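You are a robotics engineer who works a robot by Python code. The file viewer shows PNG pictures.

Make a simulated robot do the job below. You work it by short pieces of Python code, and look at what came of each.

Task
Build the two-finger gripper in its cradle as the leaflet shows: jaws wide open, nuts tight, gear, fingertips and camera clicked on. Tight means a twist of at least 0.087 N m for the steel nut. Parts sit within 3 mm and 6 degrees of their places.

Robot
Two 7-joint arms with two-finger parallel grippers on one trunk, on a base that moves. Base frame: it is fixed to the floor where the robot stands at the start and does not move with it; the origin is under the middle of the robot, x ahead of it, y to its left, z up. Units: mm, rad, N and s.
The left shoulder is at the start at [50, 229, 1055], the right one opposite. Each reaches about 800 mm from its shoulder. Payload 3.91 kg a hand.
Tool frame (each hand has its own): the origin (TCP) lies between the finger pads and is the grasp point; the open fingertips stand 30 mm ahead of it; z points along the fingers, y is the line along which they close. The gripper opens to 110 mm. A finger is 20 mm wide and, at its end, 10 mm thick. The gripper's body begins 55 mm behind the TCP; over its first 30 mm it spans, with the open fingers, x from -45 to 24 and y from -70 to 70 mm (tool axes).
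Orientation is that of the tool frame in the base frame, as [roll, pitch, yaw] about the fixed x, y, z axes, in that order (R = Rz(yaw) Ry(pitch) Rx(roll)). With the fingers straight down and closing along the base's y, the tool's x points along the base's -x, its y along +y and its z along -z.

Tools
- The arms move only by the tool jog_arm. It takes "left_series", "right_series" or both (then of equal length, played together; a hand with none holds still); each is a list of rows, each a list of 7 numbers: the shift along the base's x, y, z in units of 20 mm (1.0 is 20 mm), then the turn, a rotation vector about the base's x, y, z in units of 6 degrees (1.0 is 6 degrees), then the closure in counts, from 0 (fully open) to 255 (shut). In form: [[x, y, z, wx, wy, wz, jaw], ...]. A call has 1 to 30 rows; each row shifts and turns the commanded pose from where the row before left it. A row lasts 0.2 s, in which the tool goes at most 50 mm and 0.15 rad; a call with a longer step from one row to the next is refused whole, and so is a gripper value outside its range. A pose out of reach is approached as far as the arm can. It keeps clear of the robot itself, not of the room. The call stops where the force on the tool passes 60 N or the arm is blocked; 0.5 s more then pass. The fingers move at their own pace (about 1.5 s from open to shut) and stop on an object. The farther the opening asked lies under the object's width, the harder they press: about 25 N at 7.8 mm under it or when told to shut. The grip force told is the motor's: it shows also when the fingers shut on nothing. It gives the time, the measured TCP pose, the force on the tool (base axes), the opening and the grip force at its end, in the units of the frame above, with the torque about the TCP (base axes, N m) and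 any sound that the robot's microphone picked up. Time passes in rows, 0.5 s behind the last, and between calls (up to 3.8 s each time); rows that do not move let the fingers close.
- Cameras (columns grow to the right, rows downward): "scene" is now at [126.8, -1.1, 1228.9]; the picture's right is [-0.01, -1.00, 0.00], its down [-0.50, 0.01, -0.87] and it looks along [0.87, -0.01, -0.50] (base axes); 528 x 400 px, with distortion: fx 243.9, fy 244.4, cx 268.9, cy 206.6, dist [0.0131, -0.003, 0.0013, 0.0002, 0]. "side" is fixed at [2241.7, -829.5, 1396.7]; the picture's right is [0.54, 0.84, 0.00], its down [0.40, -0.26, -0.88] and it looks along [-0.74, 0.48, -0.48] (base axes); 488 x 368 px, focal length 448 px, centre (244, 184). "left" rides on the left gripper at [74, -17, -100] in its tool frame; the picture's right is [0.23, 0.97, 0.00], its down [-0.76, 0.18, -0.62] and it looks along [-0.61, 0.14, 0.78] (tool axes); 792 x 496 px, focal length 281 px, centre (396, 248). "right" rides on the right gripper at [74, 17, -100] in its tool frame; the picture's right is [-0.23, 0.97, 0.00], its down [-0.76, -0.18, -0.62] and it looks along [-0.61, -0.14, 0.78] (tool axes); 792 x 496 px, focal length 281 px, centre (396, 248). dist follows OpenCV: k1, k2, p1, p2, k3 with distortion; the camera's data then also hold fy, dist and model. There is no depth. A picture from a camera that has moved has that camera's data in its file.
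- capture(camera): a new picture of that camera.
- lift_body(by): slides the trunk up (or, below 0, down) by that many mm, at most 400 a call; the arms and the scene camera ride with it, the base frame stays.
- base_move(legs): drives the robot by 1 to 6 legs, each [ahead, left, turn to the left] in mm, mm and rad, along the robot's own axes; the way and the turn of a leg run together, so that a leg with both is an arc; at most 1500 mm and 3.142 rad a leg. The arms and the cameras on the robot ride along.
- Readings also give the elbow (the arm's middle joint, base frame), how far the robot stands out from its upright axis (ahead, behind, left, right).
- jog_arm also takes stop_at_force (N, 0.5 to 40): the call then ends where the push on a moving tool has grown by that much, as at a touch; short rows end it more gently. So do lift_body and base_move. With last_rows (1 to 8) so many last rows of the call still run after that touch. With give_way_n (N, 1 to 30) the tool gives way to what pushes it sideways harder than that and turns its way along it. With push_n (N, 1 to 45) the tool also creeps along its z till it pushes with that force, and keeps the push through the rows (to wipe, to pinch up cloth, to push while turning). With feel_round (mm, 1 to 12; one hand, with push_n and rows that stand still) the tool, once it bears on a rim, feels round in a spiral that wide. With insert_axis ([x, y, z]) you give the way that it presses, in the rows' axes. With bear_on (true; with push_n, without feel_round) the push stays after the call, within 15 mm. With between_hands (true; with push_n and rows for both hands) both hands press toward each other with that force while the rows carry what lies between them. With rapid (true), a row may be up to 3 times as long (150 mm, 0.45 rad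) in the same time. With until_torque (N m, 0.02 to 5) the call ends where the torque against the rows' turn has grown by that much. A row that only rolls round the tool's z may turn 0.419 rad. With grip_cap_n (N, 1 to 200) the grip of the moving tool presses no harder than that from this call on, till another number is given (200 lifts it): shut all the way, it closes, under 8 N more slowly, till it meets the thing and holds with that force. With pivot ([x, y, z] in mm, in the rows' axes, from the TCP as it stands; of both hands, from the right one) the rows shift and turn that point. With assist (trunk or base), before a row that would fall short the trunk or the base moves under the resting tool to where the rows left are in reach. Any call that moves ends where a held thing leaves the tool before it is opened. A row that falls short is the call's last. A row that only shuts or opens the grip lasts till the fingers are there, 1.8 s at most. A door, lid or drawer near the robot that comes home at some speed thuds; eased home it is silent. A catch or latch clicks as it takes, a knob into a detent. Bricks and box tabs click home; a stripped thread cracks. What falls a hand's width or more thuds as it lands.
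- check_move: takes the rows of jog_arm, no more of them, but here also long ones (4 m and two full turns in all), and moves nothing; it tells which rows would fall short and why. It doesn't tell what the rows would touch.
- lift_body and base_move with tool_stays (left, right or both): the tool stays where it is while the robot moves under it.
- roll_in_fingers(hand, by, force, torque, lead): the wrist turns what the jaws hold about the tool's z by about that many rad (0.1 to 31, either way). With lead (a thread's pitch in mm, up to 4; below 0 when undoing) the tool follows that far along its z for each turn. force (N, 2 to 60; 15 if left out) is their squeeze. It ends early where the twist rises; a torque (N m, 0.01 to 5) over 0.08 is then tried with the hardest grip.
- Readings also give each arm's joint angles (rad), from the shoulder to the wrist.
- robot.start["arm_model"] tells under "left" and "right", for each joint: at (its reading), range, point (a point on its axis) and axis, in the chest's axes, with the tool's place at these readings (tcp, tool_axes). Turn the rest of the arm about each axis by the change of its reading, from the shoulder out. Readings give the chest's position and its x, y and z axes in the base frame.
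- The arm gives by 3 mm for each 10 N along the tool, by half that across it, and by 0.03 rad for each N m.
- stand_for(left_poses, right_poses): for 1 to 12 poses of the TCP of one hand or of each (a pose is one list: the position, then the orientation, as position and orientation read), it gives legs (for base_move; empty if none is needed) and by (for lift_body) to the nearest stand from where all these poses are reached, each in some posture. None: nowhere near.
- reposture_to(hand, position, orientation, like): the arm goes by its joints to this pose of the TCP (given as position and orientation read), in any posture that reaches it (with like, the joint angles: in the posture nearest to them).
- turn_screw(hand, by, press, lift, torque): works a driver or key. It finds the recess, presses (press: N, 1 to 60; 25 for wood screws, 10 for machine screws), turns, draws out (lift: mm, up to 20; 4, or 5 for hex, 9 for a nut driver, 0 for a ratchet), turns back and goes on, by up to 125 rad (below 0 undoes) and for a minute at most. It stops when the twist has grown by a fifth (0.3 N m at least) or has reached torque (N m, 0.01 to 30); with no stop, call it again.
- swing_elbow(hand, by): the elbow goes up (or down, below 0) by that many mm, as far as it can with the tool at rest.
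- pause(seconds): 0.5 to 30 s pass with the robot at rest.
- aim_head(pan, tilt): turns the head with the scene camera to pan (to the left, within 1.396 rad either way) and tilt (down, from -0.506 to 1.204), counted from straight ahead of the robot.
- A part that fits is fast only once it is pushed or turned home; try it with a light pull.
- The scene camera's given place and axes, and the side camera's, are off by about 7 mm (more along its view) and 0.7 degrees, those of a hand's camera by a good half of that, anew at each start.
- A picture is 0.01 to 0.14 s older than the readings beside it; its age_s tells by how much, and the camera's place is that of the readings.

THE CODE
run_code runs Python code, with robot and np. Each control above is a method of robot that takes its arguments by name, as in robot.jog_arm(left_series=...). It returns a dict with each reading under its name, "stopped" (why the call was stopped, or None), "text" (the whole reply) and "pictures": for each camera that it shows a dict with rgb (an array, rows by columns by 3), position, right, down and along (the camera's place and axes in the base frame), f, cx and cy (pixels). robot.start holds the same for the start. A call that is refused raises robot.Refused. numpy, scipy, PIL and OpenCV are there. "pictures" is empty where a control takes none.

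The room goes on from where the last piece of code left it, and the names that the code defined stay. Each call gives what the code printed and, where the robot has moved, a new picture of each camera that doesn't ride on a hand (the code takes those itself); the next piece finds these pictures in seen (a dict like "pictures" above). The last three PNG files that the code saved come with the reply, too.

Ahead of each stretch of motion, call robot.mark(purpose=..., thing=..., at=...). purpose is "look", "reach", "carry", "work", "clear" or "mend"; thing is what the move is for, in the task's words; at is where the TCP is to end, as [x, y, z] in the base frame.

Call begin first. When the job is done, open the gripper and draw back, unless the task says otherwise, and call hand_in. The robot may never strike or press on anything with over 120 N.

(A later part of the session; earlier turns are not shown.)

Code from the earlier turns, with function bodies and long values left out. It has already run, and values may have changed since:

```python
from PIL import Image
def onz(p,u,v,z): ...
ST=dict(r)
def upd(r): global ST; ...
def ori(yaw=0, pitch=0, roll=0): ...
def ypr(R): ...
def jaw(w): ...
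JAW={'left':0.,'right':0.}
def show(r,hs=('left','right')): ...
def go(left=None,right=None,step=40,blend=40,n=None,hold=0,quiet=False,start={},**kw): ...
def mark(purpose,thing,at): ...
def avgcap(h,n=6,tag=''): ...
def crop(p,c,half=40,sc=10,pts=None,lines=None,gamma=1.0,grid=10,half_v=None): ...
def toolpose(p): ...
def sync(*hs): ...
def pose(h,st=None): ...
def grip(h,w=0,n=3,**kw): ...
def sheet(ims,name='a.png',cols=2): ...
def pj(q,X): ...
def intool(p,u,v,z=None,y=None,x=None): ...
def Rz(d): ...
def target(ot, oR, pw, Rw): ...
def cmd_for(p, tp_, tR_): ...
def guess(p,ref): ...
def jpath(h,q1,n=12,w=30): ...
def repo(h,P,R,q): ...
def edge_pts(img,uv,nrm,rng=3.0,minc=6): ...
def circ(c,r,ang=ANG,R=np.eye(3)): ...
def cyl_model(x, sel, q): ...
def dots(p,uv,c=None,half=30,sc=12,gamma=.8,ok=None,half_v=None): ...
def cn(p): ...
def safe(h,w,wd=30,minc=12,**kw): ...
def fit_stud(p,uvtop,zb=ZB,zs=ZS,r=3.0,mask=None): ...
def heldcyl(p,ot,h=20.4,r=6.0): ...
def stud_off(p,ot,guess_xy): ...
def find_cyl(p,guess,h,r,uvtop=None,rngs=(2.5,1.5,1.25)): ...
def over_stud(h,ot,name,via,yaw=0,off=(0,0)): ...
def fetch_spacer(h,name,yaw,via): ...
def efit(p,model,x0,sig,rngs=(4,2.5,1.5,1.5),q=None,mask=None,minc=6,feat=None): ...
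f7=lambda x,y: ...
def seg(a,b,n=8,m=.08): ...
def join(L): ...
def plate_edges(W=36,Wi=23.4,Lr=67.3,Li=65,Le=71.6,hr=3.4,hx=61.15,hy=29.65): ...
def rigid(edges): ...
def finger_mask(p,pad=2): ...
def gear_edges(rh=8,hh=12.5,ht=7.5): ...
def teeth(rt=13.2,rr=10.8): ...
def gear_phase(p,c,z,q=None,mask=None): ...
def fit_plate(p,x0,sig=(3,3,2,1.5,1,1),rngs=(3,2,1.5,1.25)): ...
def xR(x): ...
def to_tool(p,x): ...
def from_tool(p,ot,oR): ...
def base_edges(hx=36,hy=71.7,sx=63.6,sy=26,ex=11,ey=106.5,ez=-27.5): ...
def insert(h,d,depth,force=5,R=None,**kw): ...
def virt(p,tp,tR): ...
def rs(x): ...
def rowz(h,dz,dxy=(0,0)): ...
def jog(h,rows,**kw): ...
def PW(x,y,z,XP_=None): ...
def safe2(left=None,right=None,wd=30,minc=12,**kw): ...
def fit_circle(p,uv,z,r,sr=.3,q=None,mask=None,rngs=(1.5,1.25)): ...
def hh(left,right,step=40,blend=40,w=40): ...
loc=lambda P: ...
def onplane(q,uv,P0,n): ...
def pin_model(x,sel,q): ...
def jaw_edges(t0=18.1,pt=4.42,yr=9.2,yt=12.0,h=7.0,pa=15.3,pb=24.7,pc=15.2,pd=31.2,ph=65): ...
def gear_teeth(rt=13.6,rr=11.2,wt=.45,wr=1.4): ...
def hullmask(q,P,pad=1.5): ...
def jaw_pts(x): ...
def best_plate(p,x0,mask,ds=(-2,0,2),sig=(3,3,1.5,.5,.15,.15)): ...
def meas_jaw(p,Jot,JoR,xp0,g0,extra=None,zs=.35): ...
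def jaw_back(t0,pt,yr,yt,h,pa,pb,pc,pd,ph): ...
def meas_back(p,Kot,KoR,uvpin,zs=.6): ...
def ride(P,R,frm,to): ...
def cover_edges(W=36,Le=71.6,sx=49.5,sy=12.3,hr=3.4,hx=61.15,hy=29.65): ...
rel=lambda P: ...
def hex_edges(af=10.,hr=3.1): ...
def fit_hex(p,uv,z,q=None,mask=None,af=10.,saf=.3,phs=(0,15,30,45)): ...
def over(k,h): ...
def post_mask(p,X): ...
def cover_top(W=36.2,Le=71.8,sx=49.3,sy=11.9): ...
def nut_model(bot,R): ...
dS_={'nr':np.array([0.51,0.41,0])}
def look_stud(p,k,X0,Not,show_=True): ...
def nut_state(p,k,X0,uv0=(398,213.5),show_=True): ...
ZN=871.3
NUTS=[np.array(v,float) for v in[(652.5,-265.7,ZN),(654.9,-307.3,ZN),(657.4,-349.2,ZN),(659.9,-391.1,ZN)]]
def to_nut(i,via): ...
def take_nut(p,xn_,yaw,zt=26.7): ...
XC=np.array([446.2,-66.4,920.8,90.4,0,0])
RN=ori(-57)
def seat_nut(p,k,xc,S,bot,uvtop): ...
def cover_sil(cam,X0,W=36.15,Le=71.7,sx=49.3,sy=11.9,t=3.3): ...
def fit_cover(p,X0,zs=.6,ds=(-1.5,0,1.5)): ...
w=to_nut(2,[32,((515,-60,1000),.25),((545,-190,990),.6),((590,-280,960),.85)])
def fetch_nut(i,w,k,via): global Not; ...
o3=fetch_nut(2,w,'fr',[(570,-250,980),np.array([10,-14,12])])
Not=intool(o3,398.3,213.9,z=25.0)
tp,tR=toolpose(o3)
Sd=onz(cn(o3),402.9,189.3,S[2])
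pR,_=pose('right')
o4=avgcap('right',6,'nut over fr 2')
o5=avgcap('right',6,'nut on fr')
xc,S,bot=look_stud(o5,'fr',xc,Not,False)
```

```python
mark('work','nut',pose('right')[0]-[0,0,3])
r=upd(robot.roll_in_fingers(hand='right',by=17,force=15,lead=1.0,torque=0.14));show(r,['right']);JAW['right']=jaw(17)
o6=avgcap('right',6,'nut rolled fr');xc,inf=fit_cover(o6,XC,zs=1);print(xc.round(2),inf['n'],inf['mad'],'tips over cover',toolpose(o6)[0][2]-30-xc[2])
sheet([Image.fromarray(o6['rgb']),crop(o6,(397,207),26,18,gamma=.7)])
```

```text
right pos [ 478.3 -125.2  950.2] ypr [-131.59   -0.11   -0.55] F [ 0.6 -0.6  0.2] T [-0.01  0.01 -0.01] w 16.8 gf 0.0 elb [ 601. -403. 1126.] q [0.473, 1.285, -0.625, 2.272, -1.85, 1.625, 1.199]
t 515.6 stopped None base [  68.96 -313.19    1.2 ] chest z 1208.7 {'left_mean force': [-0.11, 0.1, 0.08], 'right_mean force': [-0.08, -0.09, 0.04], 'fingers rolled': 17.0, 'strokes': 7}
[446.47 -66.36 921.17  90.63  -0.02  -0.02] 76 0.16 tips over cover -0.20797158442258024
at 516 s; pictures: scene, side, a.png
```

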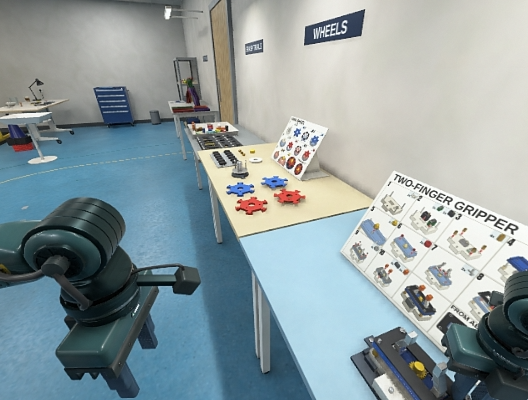

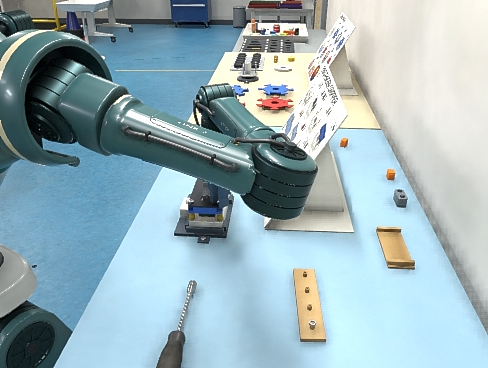

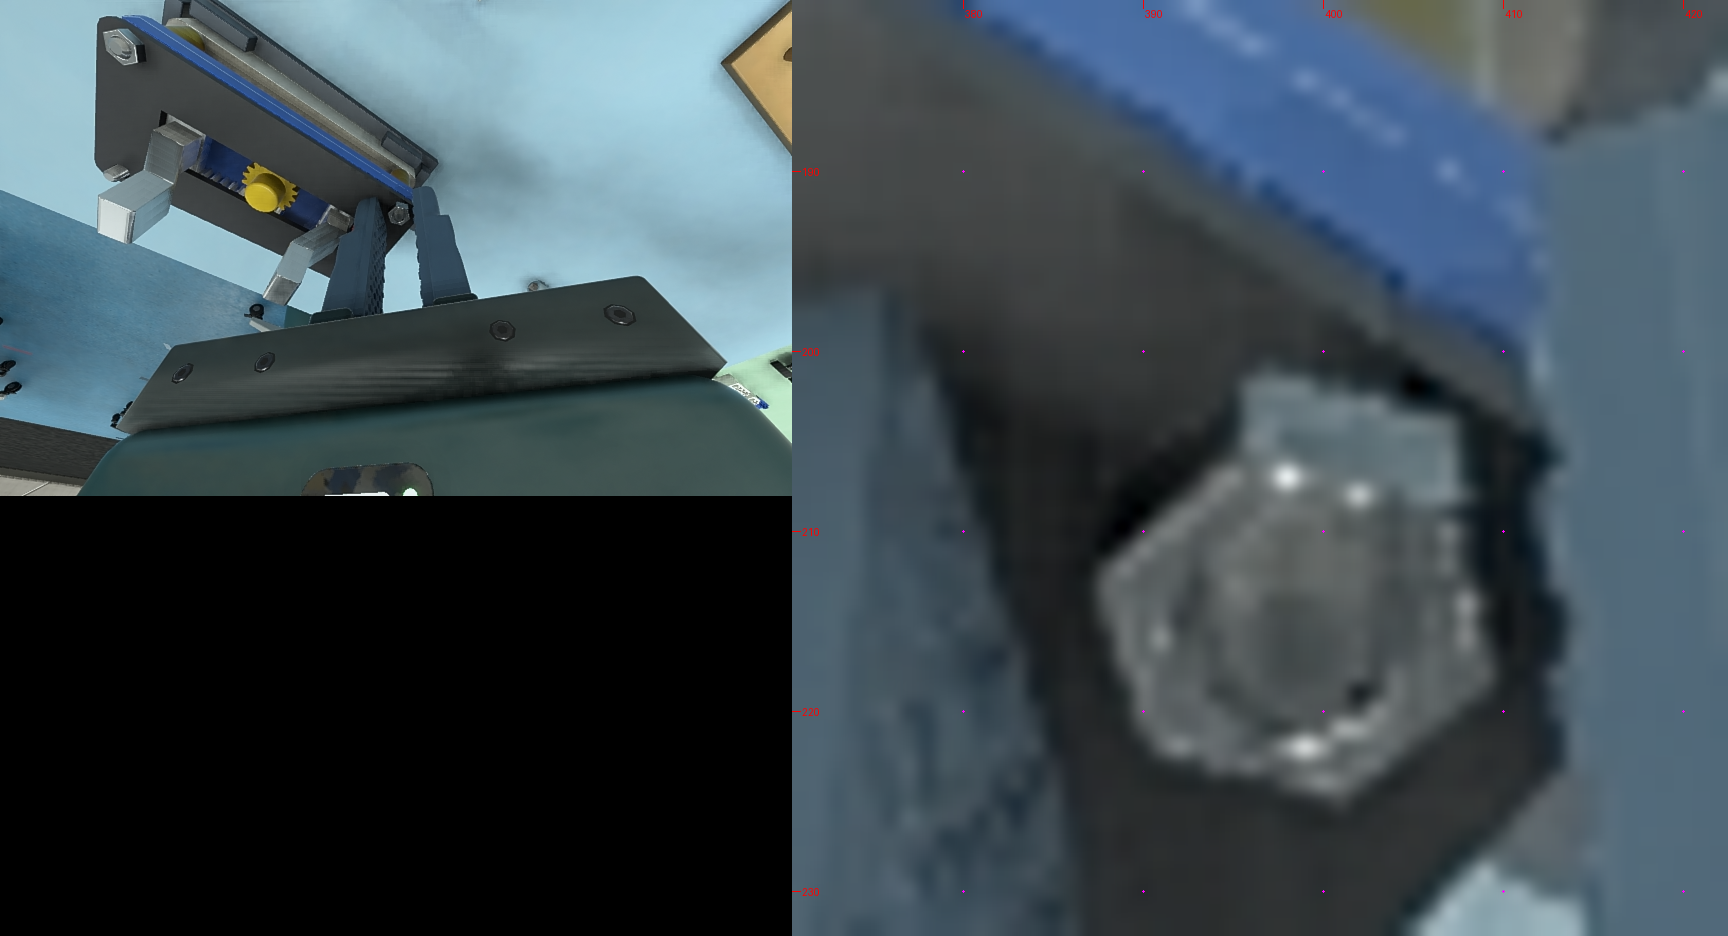

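```python
pR,RR_=pose('right')
r=go(right=[(pR+[0,0,2.5],ori(ypr(RR_)[0]),17)],n=2)
r=upd(robot.roll_in_fingers(hand='right',by=18,force=15,lead=1.0,torque=0.14));show(r,['right'])
o7=avgcap('right',6,'nut tight fr');xc,inf=fit_cover(o7,XC,zs=1);print(xc.round(2),inf['n'],inf['mad'],'tips over cover',toolpose(o7)[0][2]-30-xc[2])
sheet([Image.fromarray(o7['rgb']),crop(o7,(397,207),26,18,gamma=.7)])
```

```text
right pos [ 477.7 -126.4  953. ] ypr [-131.59   -0.11   -0.55] F [ 0.  -0.9  0.5] T [0.02 0.01 0.02] w 16.8 gf 0.1 elb [ 599. -403. 1128.] q [0.478, 1.285, -0.621, 2.274, -1.843, 1.63, 1.201]
t 516.2 stopped None base [  68.96 -313.19    1.2 ] chest z 1208.7 {"right joints allow a turn about the tool's z of": [1.92, -4.189]}
right pos [ 478.9 -126.   951. ] ypr [170.49  -0.63  -0.32] F [-0.8  0.5  0.5] T [ 0.   -0.02 -0.03] w 17.3 gf 0.1 elb [ 593. -401. 1111.] q [0.398, 1.236, -0.525, 2.279, -1.885, 1.693, 2.208]
t 568.5 stopped the twist at the wrist rose to the torque asked for base [  68.96 -313.19    1.2 ] chest z 1208.7 {'left_mean force': [-0.16, 0.03, -0.02], 'right_mean force': [-0.29, 0.19, 0.2], 'fingers rolled': 13.561, 'strokes': 7}
[447.28 -65.84 921.65  90.8    0.02   0.03] 52 0.21 tips over cover 0.6836335399350446
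at 569 s; pictures: scene, side, a.png
```

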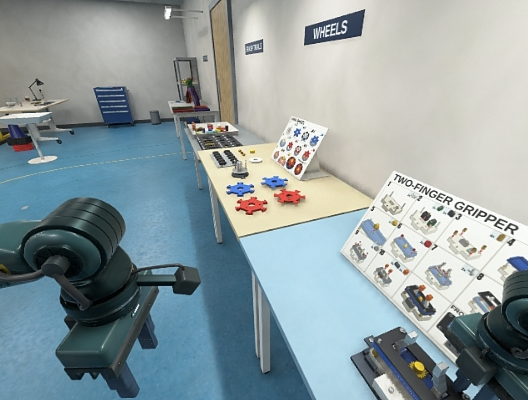

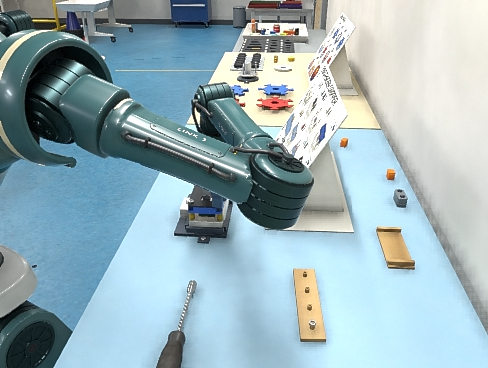

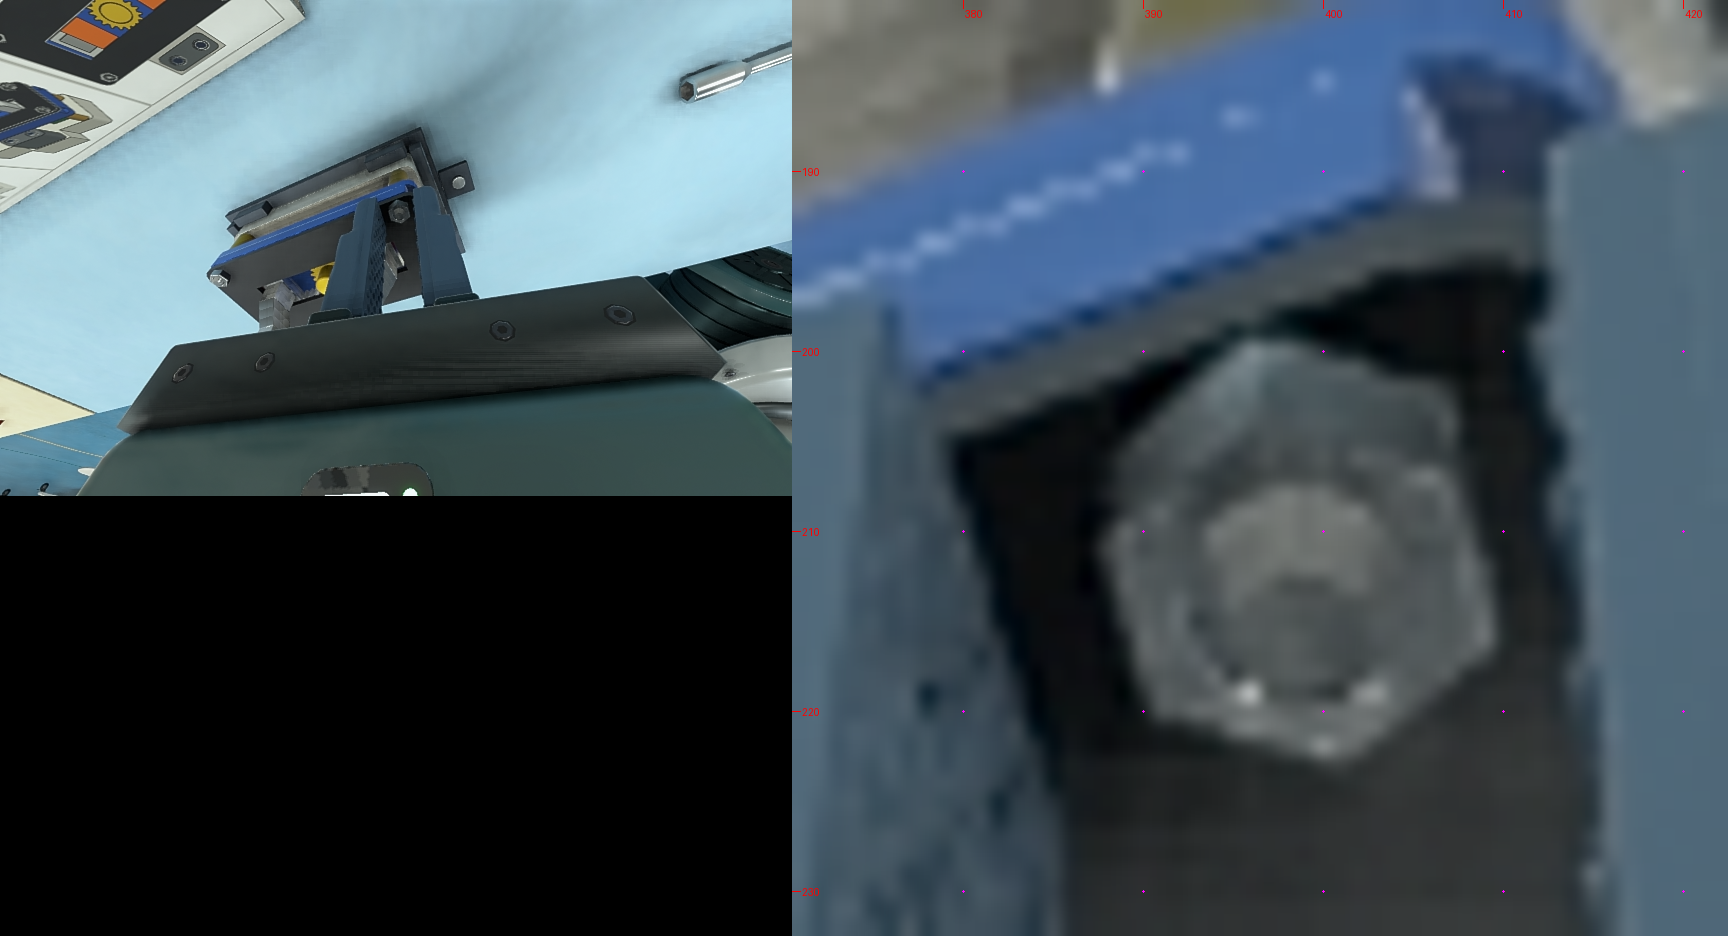

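```python
def take_nut(p,xn_,yaw,zt=27.3):
    Rn=ori(yaw);T=np.array(xn_[:3])-Rn@[0,0,zt]
    go(right=[(T,Rn,17)],n=3);grip('right',0,2)
    p3=avgcap('right',6,'nut held');best=None
    for dv in(-2.5,-1.2,0,1.2):
        x,inf=fit_hex(p3,(398.3,213.3+dv),xn_[2],phs=(yaw+90-60,),mask=finger_mask(p3,0.5));sc=inf['n']-40*inf['mad']-abs(x[3]+27)
        if best is None or sc>best[0]: best=(sc,x,inf)
    _,x,inf=best;o_=to_tool(p3,x[:6])[0];print('held',x.round(2),inf['mad'],inf['n'],o_,pj(cn(p3),x[:3])[0])
    return p3,x,inf,o_
w=to_nut(3,[32,((520,-200,985),.3),((590,-305,960),.75)])
if safe('right',w,wd=20,step=40,blend=20):
    u3=fetch_nut(3,w,'nl',[(560,-240,1000),(475,-80,1025),np.array([6,-8,45])])
    if u3 is not None: xc,S,bot=look_stud(u3,'nl',XC,Not)
```

```text
22 rows: every row is in reach
min clearance 86 at 9 q [ 0.66  2.12 -1.56  1.93 -1.34  0.68 -1.24]
right pos [ 658.9 -390.4  901.5] ypr [-56.99   0.23   0.03] F [0.5 0.5 0.2] T [ 0.03 -0.02  0.01] w 19.6 gf 0.1 elb [ 529. -524. 1330.] q [0.581, 2.119, -1.525, 1.95, -1.323, 0.644, -1.222]
t 573.4 stopped None base [  68.96 -313.19    1.2 ] chest z 1208.7 {"right joints allow a turn about the tool's z of": [6.283, -1.745]}
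[ 659.49 -391.92  871.3   -25.9    -0.     -0.      9.7     3.36] 0.18 46 [-1.45  2.11 31.81]
right pos [ 661.9 -390.5  899.6] ypr [-56.87  -0.17   0.38] F [-0.1 -0.2  0.7] T [0.03 0.01 0.01] w 16.6 gf 0.2 elb [ 534. -525. 1326.] q [0.588, 2.11, -1.539, 1.934, -1.314, 0.632, -1.239]
t 574.3 stopped None base [  68.96 -313.19    1.2 ] chest z 1208.7 {"right joints allow a turn about the tool's z of": [6.283, -1.745]}
right pos [ 661.9 -390.5  899.7] ypr [-56.87  -0.17   0.38] F [-0.1  0.  -0.5] T [-0.01  0.02  0.03] w 9.5 gf 19.6 elb [ 534. -525. 1326.] q [0.588, 2.11, -1.539, 1.936, -1.316, 0.632, -1.239]
t 575.3 stopped None base [  68.96 -313.19    1.2 ] chest z 1208.7 {'left_mean force': [-0.05, -0.03, -0.05], 'right_mean force': [-0.2, 0.26, -0.4], "right joints allow a turn about the tool's z of": [6.283, -1.745]}
held [ 661.78 -392.06  871.3   -23.95   -0.     -0.      9.96    3.34] 0.24 29 [-0.76 -0.04 27.38] [398.46 212.73]
19 rows: every row is in reach
min clearance 95 at 10 q [ 0.88  0.78 -0.86  1.99 -1.95  1.91  0.02]
right pos [417.9  -4.1 971.6] ypr [-57.39  -0.11  -0.44] F [-0.2 -0.4 -0.1] T [0.02 0.01 0.03] w 9.5 gf 19.1 elb [ 582. -251. 1120.] q [1.098, 0.871, -1.14, 1.974, -1.819, 1.735, 0.077]
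t 579.6 stopped None base [  68.96 -313.19    1.2 ] chest z 1208.6 {"right joints allow a turn about the tool's z of": [2.967, -2.967]}
cover [447.38 -67.06 921.04  90.42  -0.01  -0.  ] 30 0.09 stud [417.28  -6.13 928.24] stud-nut [ -1.52   0.98 -14.48]
at 580 s; pictures: scene, side, c.png, a.png
```

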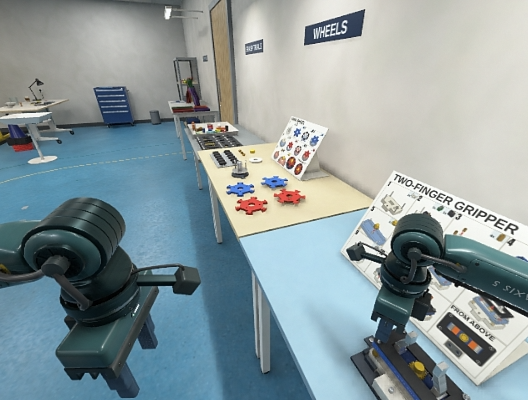

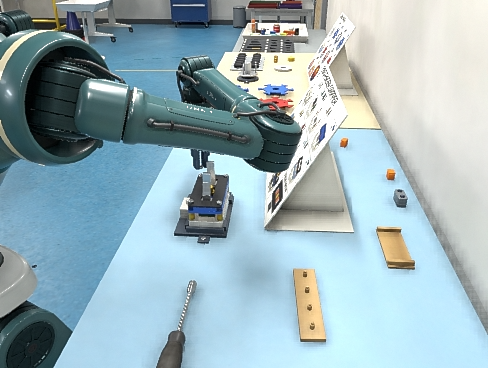

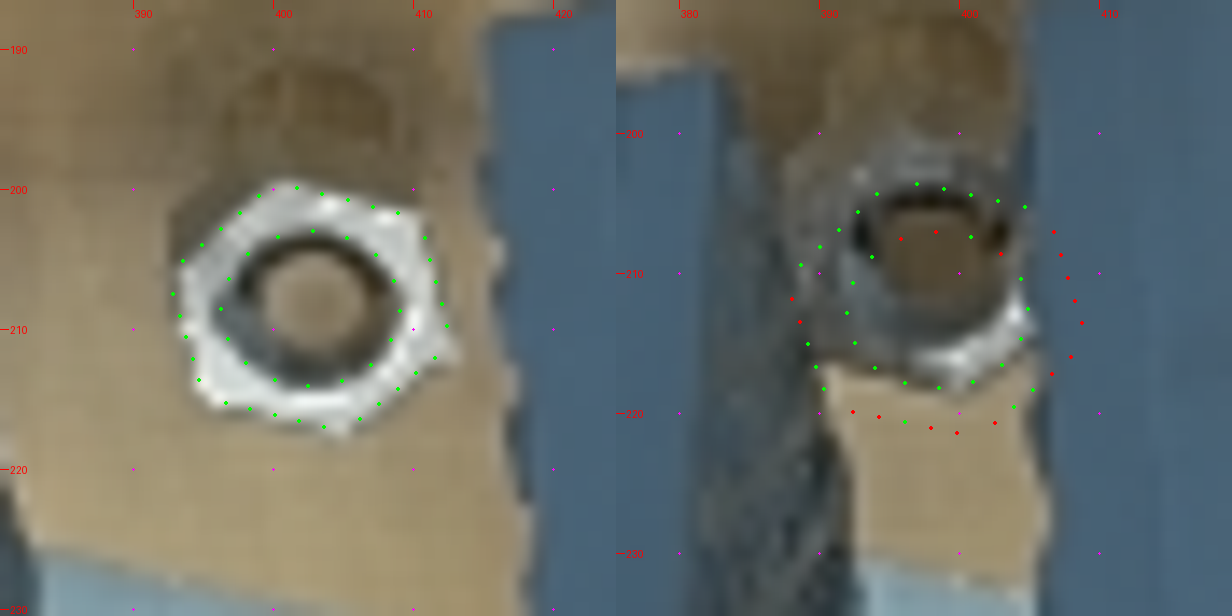

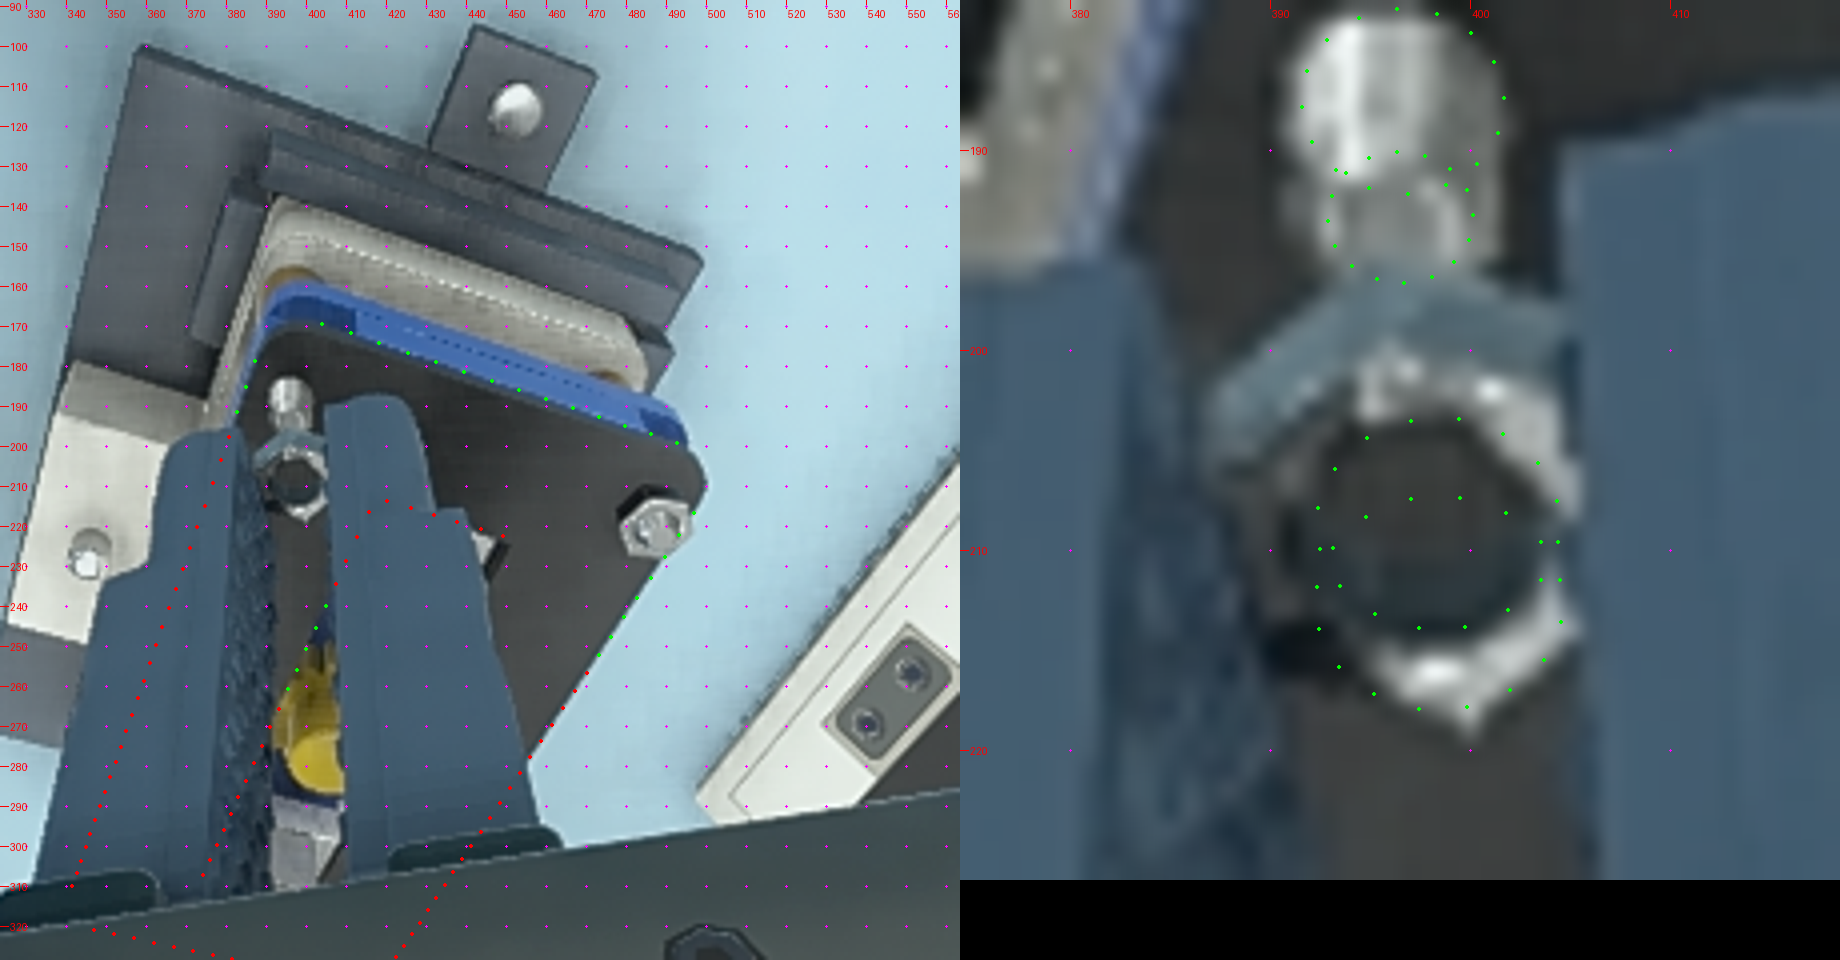

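```python
Not=intool(u3,397.6,209.0,z=27.5);print(Not)
tp,tR=toolpose(u3);bot=tp+tR@(Not+[0,0,4]);Sd=onz(cn(u3),396.2,194.0,S[2]);dS_['nl']=np.r_[(Sd-S)[:2],0];print(Sd-bot,dS_)
pR,_=pose('right');r=go(right=[(pR+Sd-bot+[0,0,2.5],RN,0)],n=3)
u4=avgcap('right',6,'nut over nl 2');xc,S,bot=look_stud(u4,'nl',xc,Not)
```

```text
[ 1.43  0.02 27.5 ]
[ -0.43  -1.31 -14.37] {'nr': array([0.51, 0.41, 0.  ]), 'fl': array([-0.51,  0.38,  0.  ]), 'fr': array([0.25, 0.19, 0.  ]), 'nl': array([-0.05, -0.42,  0.  ])}
right pos [416.1  -4.6 962.8] ypr [-56.99  -0.06  -0.09] F [-0.6  0.4  0.3] T [-0.02  0.01 -0.01] w 9.5 gf 19.4 elb [ 582. -252. 1114.] q [1.079, 0.869, -1.154, 1.974, -1.845, 1.716, 0.075]
t 580.5 stopped None base [  68.96 -313.19    1.2 ] chest z 1208.6 {"right joints allow a turn about the tool's z of": [2.967, -2.967]}
cover [446.36 -65.37 921.03  90.39  -0.01   0.  ] 29 0.13 stud [416.24  -4.85 928.23] stud-nut [ 0.92 -0.35 -3.26]
at 581 s; pictures: scene, side, a.png
```

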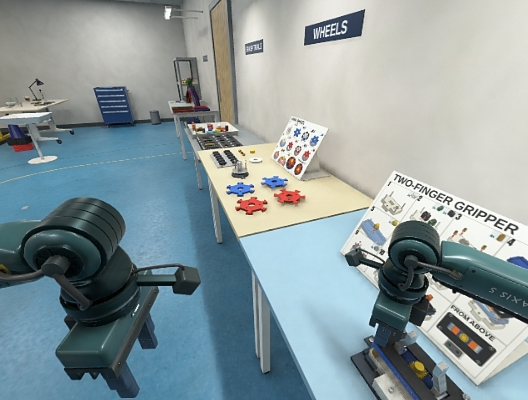

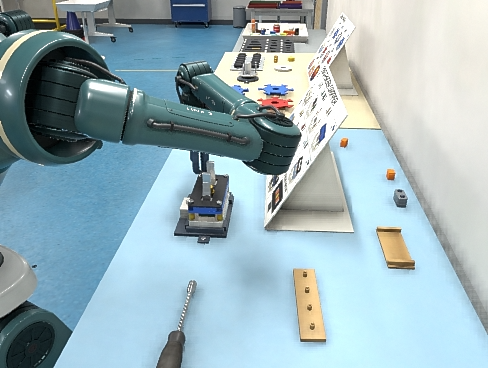

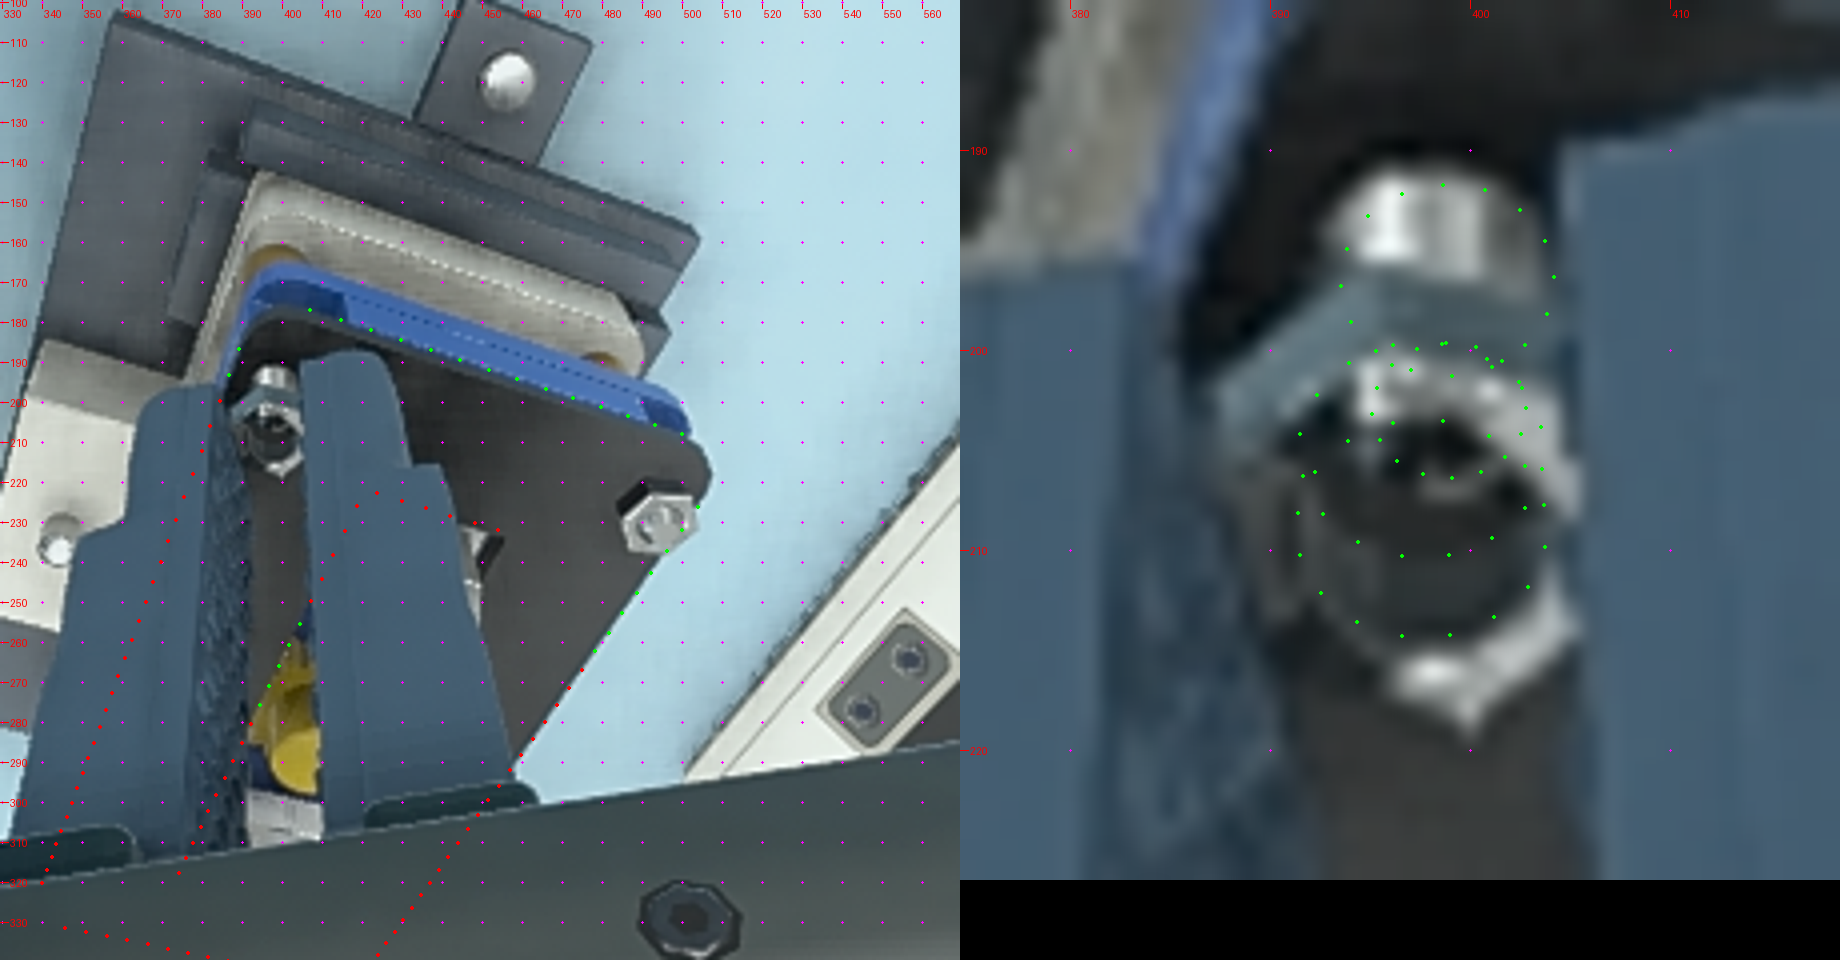

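```python
r=insert('right',(0.62,-0.45),8.5,force=3.5)
u5=avgcap('right',6,'nut on nl');xc,S,bot=look_stud(u5,'nl',xc,Not,False);print('tips over cover',toolpose(u5)[0][2]-30-xc[2])
sheet([crop(u5,(397,207),22,20,gamma=.7),crop(u4,(397,207),22,20,gamma=.7)])
```

```text
right pos [417.7  -5.2 956.2] ypr [-56.99  -0.06  -0.09] F [ 0.2 -0.4  0.2] T [-0.02  0.03  0.01] w 9.5 gf 19.3 elb [ 580. -254. 1111.] q [1.07, 0.871, -1.159, 1.97, -1.855, 1.705, 0.072]
t 582.0 stopped stopped in row 4 (right hand): the force on the tool changed by as much as was asked; the commanded pose now lies on the row's line, as far along as the tool got base [  68.96 -313.19    1.2 ] chest z 1208.6 {"right joints allow a turn about the tool's z of": [2.967, -2.967], 'stopped in row 4 (right hand)': "the force on the tool changed by as much as was asked; the commanded pose now lies on the row's line, as far along as the tool got"}
went [ 0.63 -0.93 -6.61] [-56.88  -0.12  -0.15]
cover [445.69 -65.56 920.54  90.58  -0.     0.02] 26 0.11 stud [415.38  -5.13 927.74] stud-nut [-0.46  0.19  2.85]
tips over cover 5.851185099294526
at 582 s; pictures: scene, side, a.png
```

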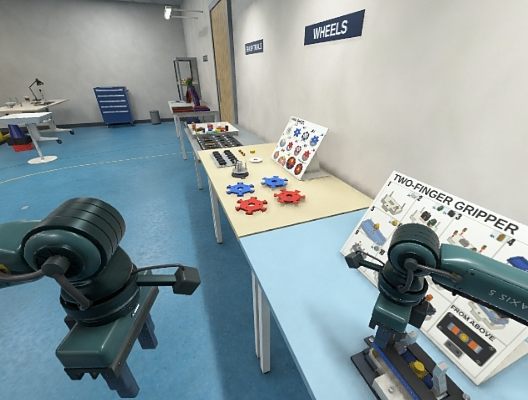

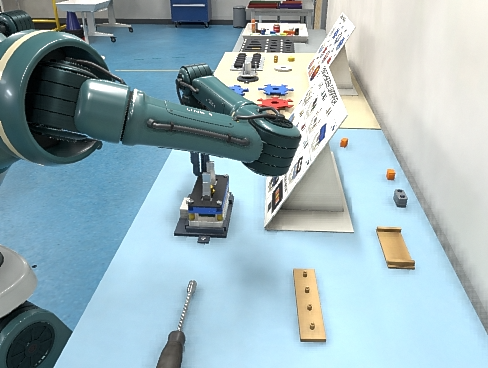

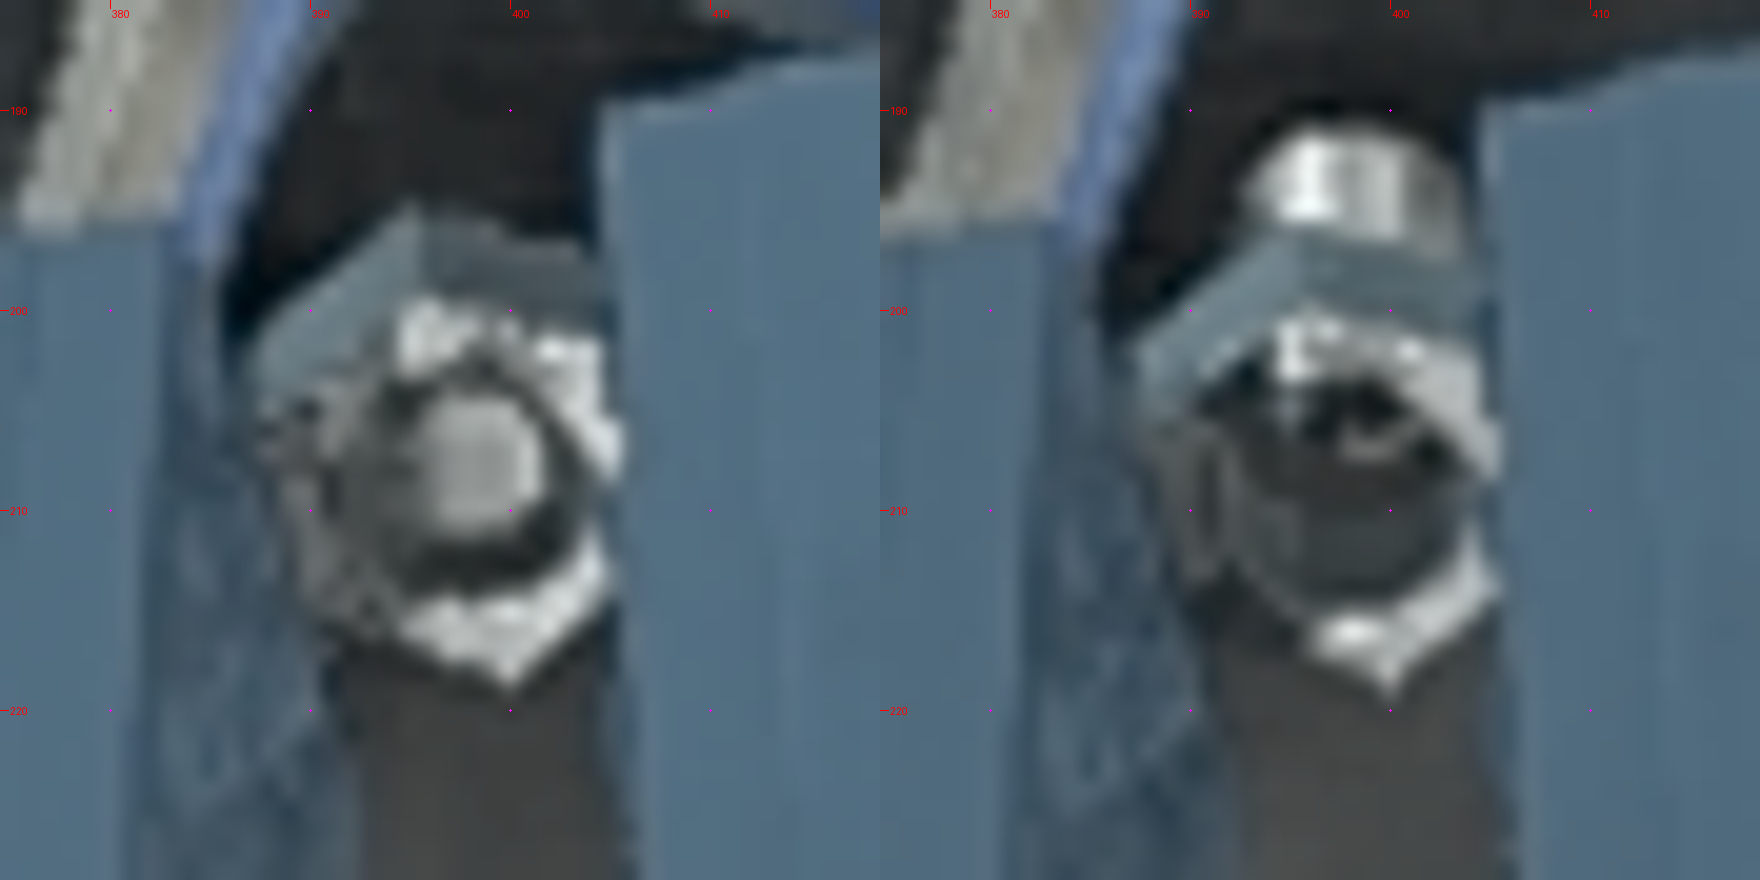

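```python
print(JAW)
print(pose('right'))
```

```text
{'left': 139.0909090909091, 'right': 255.0}
(array([416.71,  -6.54, 956.39]), array([[-0.55,  0.84, -0.  ],
       [ 0.84,  0.55,  0.  ],
       [ 0.  , -0.  , -1.  ]]))
at 582 s; pictures: none, as the robot has not moved
```

```python
p=avgcap('right',6,'nl_set')
xc,st,top,xh=nut_state(p,'nl',XC)
print(toolpose(p)[0], ypr(toolpose(p)[1]))
print(ST['right_opening'] if 'right_opening' in ST else [k for k in ST])
Image.fromarray(p['rgb']).resize((1584,992)).save('full.png')
```

```text
cover [445.88 -65.68 920.27  90.59   0.01   0.02] 26 0.13 stud in tool [-2.68 -0.07 28.91] r 2.3 nut top over cover 5.89 hex 8.6 0.23 tips over cover 6.12 tilt [-56.88  -0.12  -0.15]
[416.71  -6.54 956.39] [-56.88  -0.12  -0.15]
['stopped', 'text', 'time', 'left_position', 'left_orientation', 'left_contact_force', 'left_torque', 'left_gripper_width', 'left_gripper_force', 'left_joint angles', 'left_elbow', 'right_position', 'right_orientation', 'right_contact_force', 'right_torque', 'right_gripper_width', 'right_gripper_force', 'right_joint angles', 'right_elbow', "right joints allow a turn about the tool's z of", 'trunk travel left (down, up)', 'robot x, y, heading', 'stands out', 'chest position', 'chest axes', 'head pan, tilt', 'stopped in row 4 (right hand)', 'pictures']
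at 582 s; pictures: a.png, full.png
```

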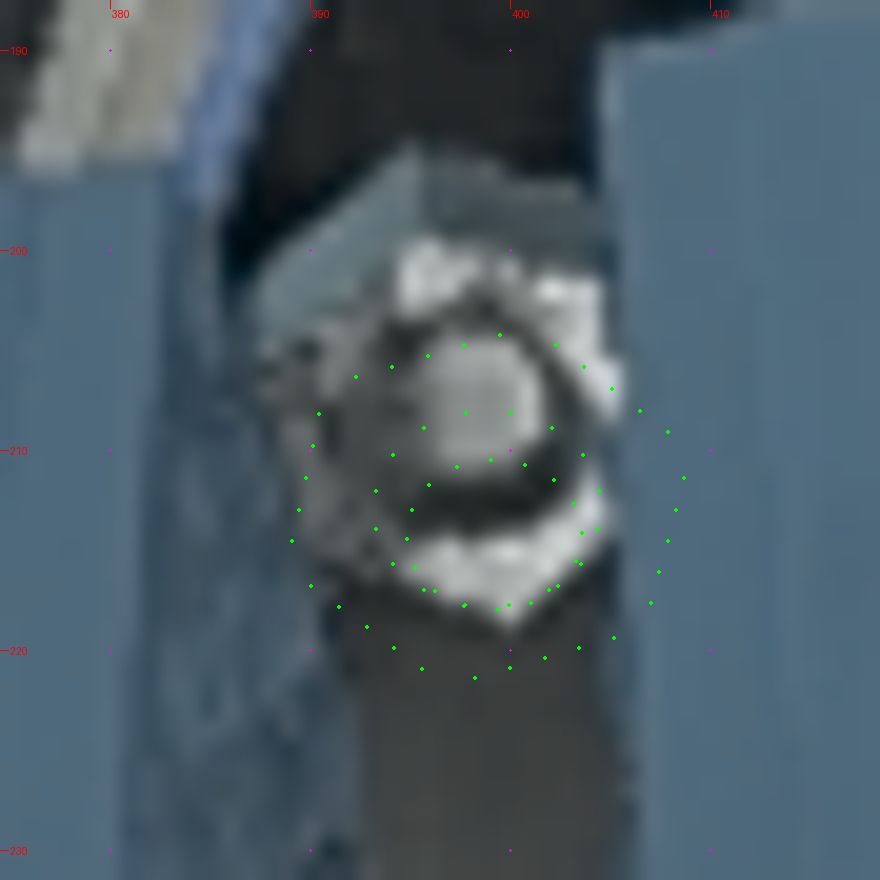

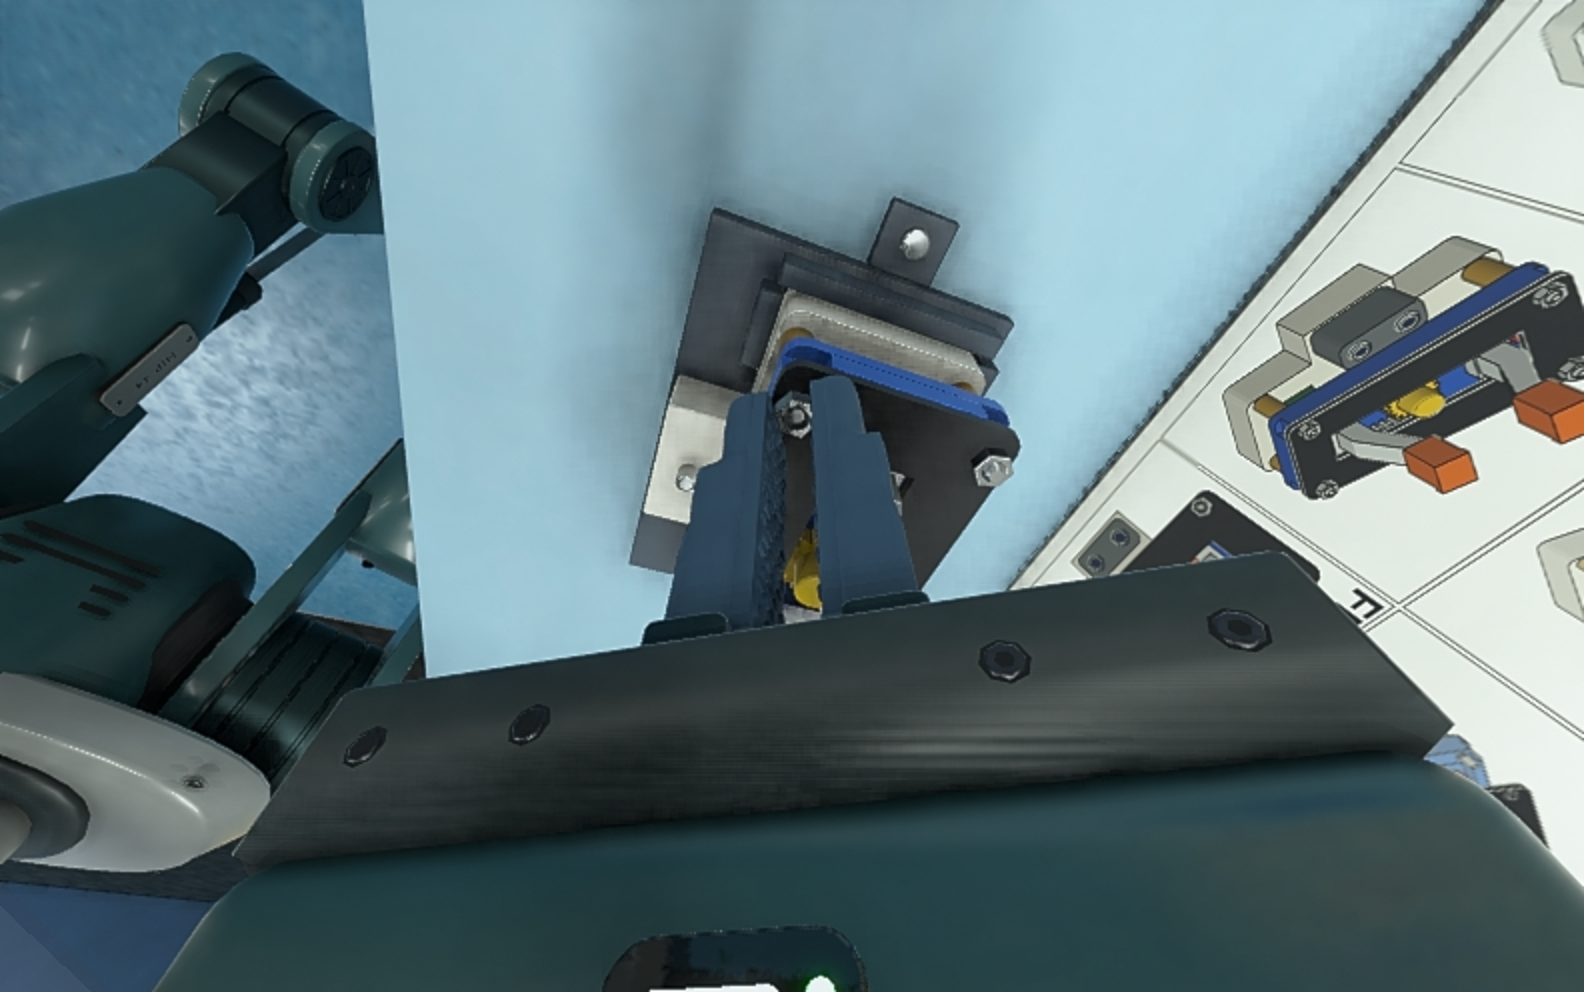

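```python
tp,tR=toolpose(p)
for zt in [26.5,27.5,28.5]:
    print(zt, intool(p,397.0,209.0,z=zt).round(2), intool(p,398.3,207.3,z=zt+1).round(2))
xh,ih=fit_hex(p,(397,209),tp[2]-27.5,mask=finger_mask(p,.5))
print(xh, ih['mad'], (tR.T@(xh[:3]-tp)).round(2))
print(ST['text'])
```

```text
26.5 [ 2.07 -0.15 26.5 ] [ 2.32  0.59 27.5 ]
27.5 [ 1.5  -0.28 27.5 ] [ 1.75  0.46 28.5 ]
28.5 [ 0.92 -0.42 28.5 ] [ 1.18  0.34 29.5 ]
[415.96  -5.24 928.89 -28.27  -0.    -0.     9.81   3.3 ] 0.2 [ 1.44  0.15 27.5 ]
time: 582.0
left_position: [1130.6, -713.0, 1050.8]
left_orientation: [3.141, -0.005, 0.558]
left_contact_force: [-1.0, 0.0, 0.3]
left_torque: [-0.03, 0.01, 0.04]
left_gripper_width: 49.7
left_gripper_force: 0.1
left_joint angles: [1.445, 0.934, -1.3, 2.346, -1.504, 1.738, -0.15]
left_elbow: [921.9, -921.2, 1189.1]
right_position: [1412.8, -426.6, 956.2]
right_orientation: [-3.14, -0.001, 3.06]
right_contact_force: [0.4, -0.1, 0.2]
right_torque: [-0.04, 0.0, 0.01]
right_gripper_width: 9.5
right_gripper_force: 19.3
right_joint angles: [1.07, 0.871, -1.159, 1.97, -1.855, 1.705, 0.072]
right_elbow: [1709.1, -450.2, 1110.7]
right joints allow a turn about the tool's z of: [2.967, -2.967]
trunk travel left (down, up): [-428.0, 75.0]
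robot x, y, heading: [1443.3, -890.9, 2.113]
stands out: [498.0, 295.0, 531.0, 523.0]
chest position: [1447.0, -890.9, 1208.6]
chest axes: [[-0.5188, 0.8549, 0.0], [-0.8549, -0.5188, -0.0001], [0.0, -0.0001, 1.0]]
head pan, tilt: [-0.01, 0.524]
stopped in row 4 (right hand): the force on the tool changed by as much as was asked; the commanded pose now lies on the row's line, as far along as the tool got
at 582 s; pictures: none, as the robot has not moved
```

```python
p0,R0=pose('right')
d=R0@np.array([1.44,0.1,0])
mark('work','nut',p0+[d[0],d[1],-5])
JAW['right']=jaw(17)
r=jog('right',[[0]*6+[jaw(17)],[0]*6+[jaw(17)],rowz('right',-0.7,d[:2])])
r=upd(robot.roll_in_fingers(hand='right',by=31,force=15,lead=1.0,torque=0.14));print(r['text'][-600:]);sync('right');JAW['right']=jaw(17)
show(r,['right'])
p=avgcap('right',6,'nl_roll1')
xc,st,top,xh=nut_state(p,'nl',XC)
```

```text
right pos [416.9  -4.9 956.7] ypr [-56.99  -0.06  -0.09] F [ 0.1 -0.1  0.5] T [-0.03 -0.01 -0.02] w 17.5 gf 0.0 elb [ 580. -253. 1110.] q [1.07, 0.867, -1.159, 1.97, -1.855, 1.707, 0.073]
t 583.1 stopped None base [  68.96 -313.19    1.2 ] chest z 1208.6 {"right joints allow a turn about the tool's z of": [2.967, -2.967]}
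0.007, 0.427]
right_contact_force: [0.5, 0.0, -0.1]
right_mean force: [-0.06, 0.39, 0.15]
right_torque: [-0.01, 0.01, -0.02]
right_gripper_width: 17.6
right_gripper_force: 0.0
right_joint angles: [0.829, 0.77, -0.862, 1.977, -2.009, 1.869, 2.639]
right_elbow: [1702.2, -469.6, 1061.2]
trunk travel left (down, up): [-428.0, 75.0]
robot x, y, heading: [1443.3, -890.9, 2.113]
stands out: [473.0, 295.0, 531.0, 506.0]
chest position: [1447.0, -890.8, 1208.6]
chest axes: [[-0.5188, 0.8549, 0.0], [-0.8549, -0.5188, 0.0], [0.0, 0.0, 1.0]]
head pan, tilt: [-0.01, 0.524]
fingers rolled: 21.468
strokes: 8
right pos [415.4  -4.8 953.4] ypr [152.26   0.3   -0.65] F [ 0.3 -0.4 -0.1] T [ 0.    0.01 -0.02] w 17.6 gf 0.0 elb [ 561. -260. 1061.] q [0.829, 0.77, -0.862, 1.977, -2.009, 1.869, 2.639]
t 646.7 stopped None base [  68.96 -313.19    1.2 ] chest z 1208.6 {'left_mean force': [0.29, 0.14, 0.25], 'right_mean force': [-0.06, 0.39, 0.15], 'fingers rolled': 21.468, 'strokes': 8}
cover [446.86 -65.58 920.42  90.81  -0.    -0.01] 58 0.09 stud in tool [ 0.38  0.12 25.77] r 2.48 nut top over cover 7.85 hex 8.4 0.22 tips over cover 2.97 tilt [152.26   0.3   -0.65]
at 647 s; pictures: scene, side, a.png
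```

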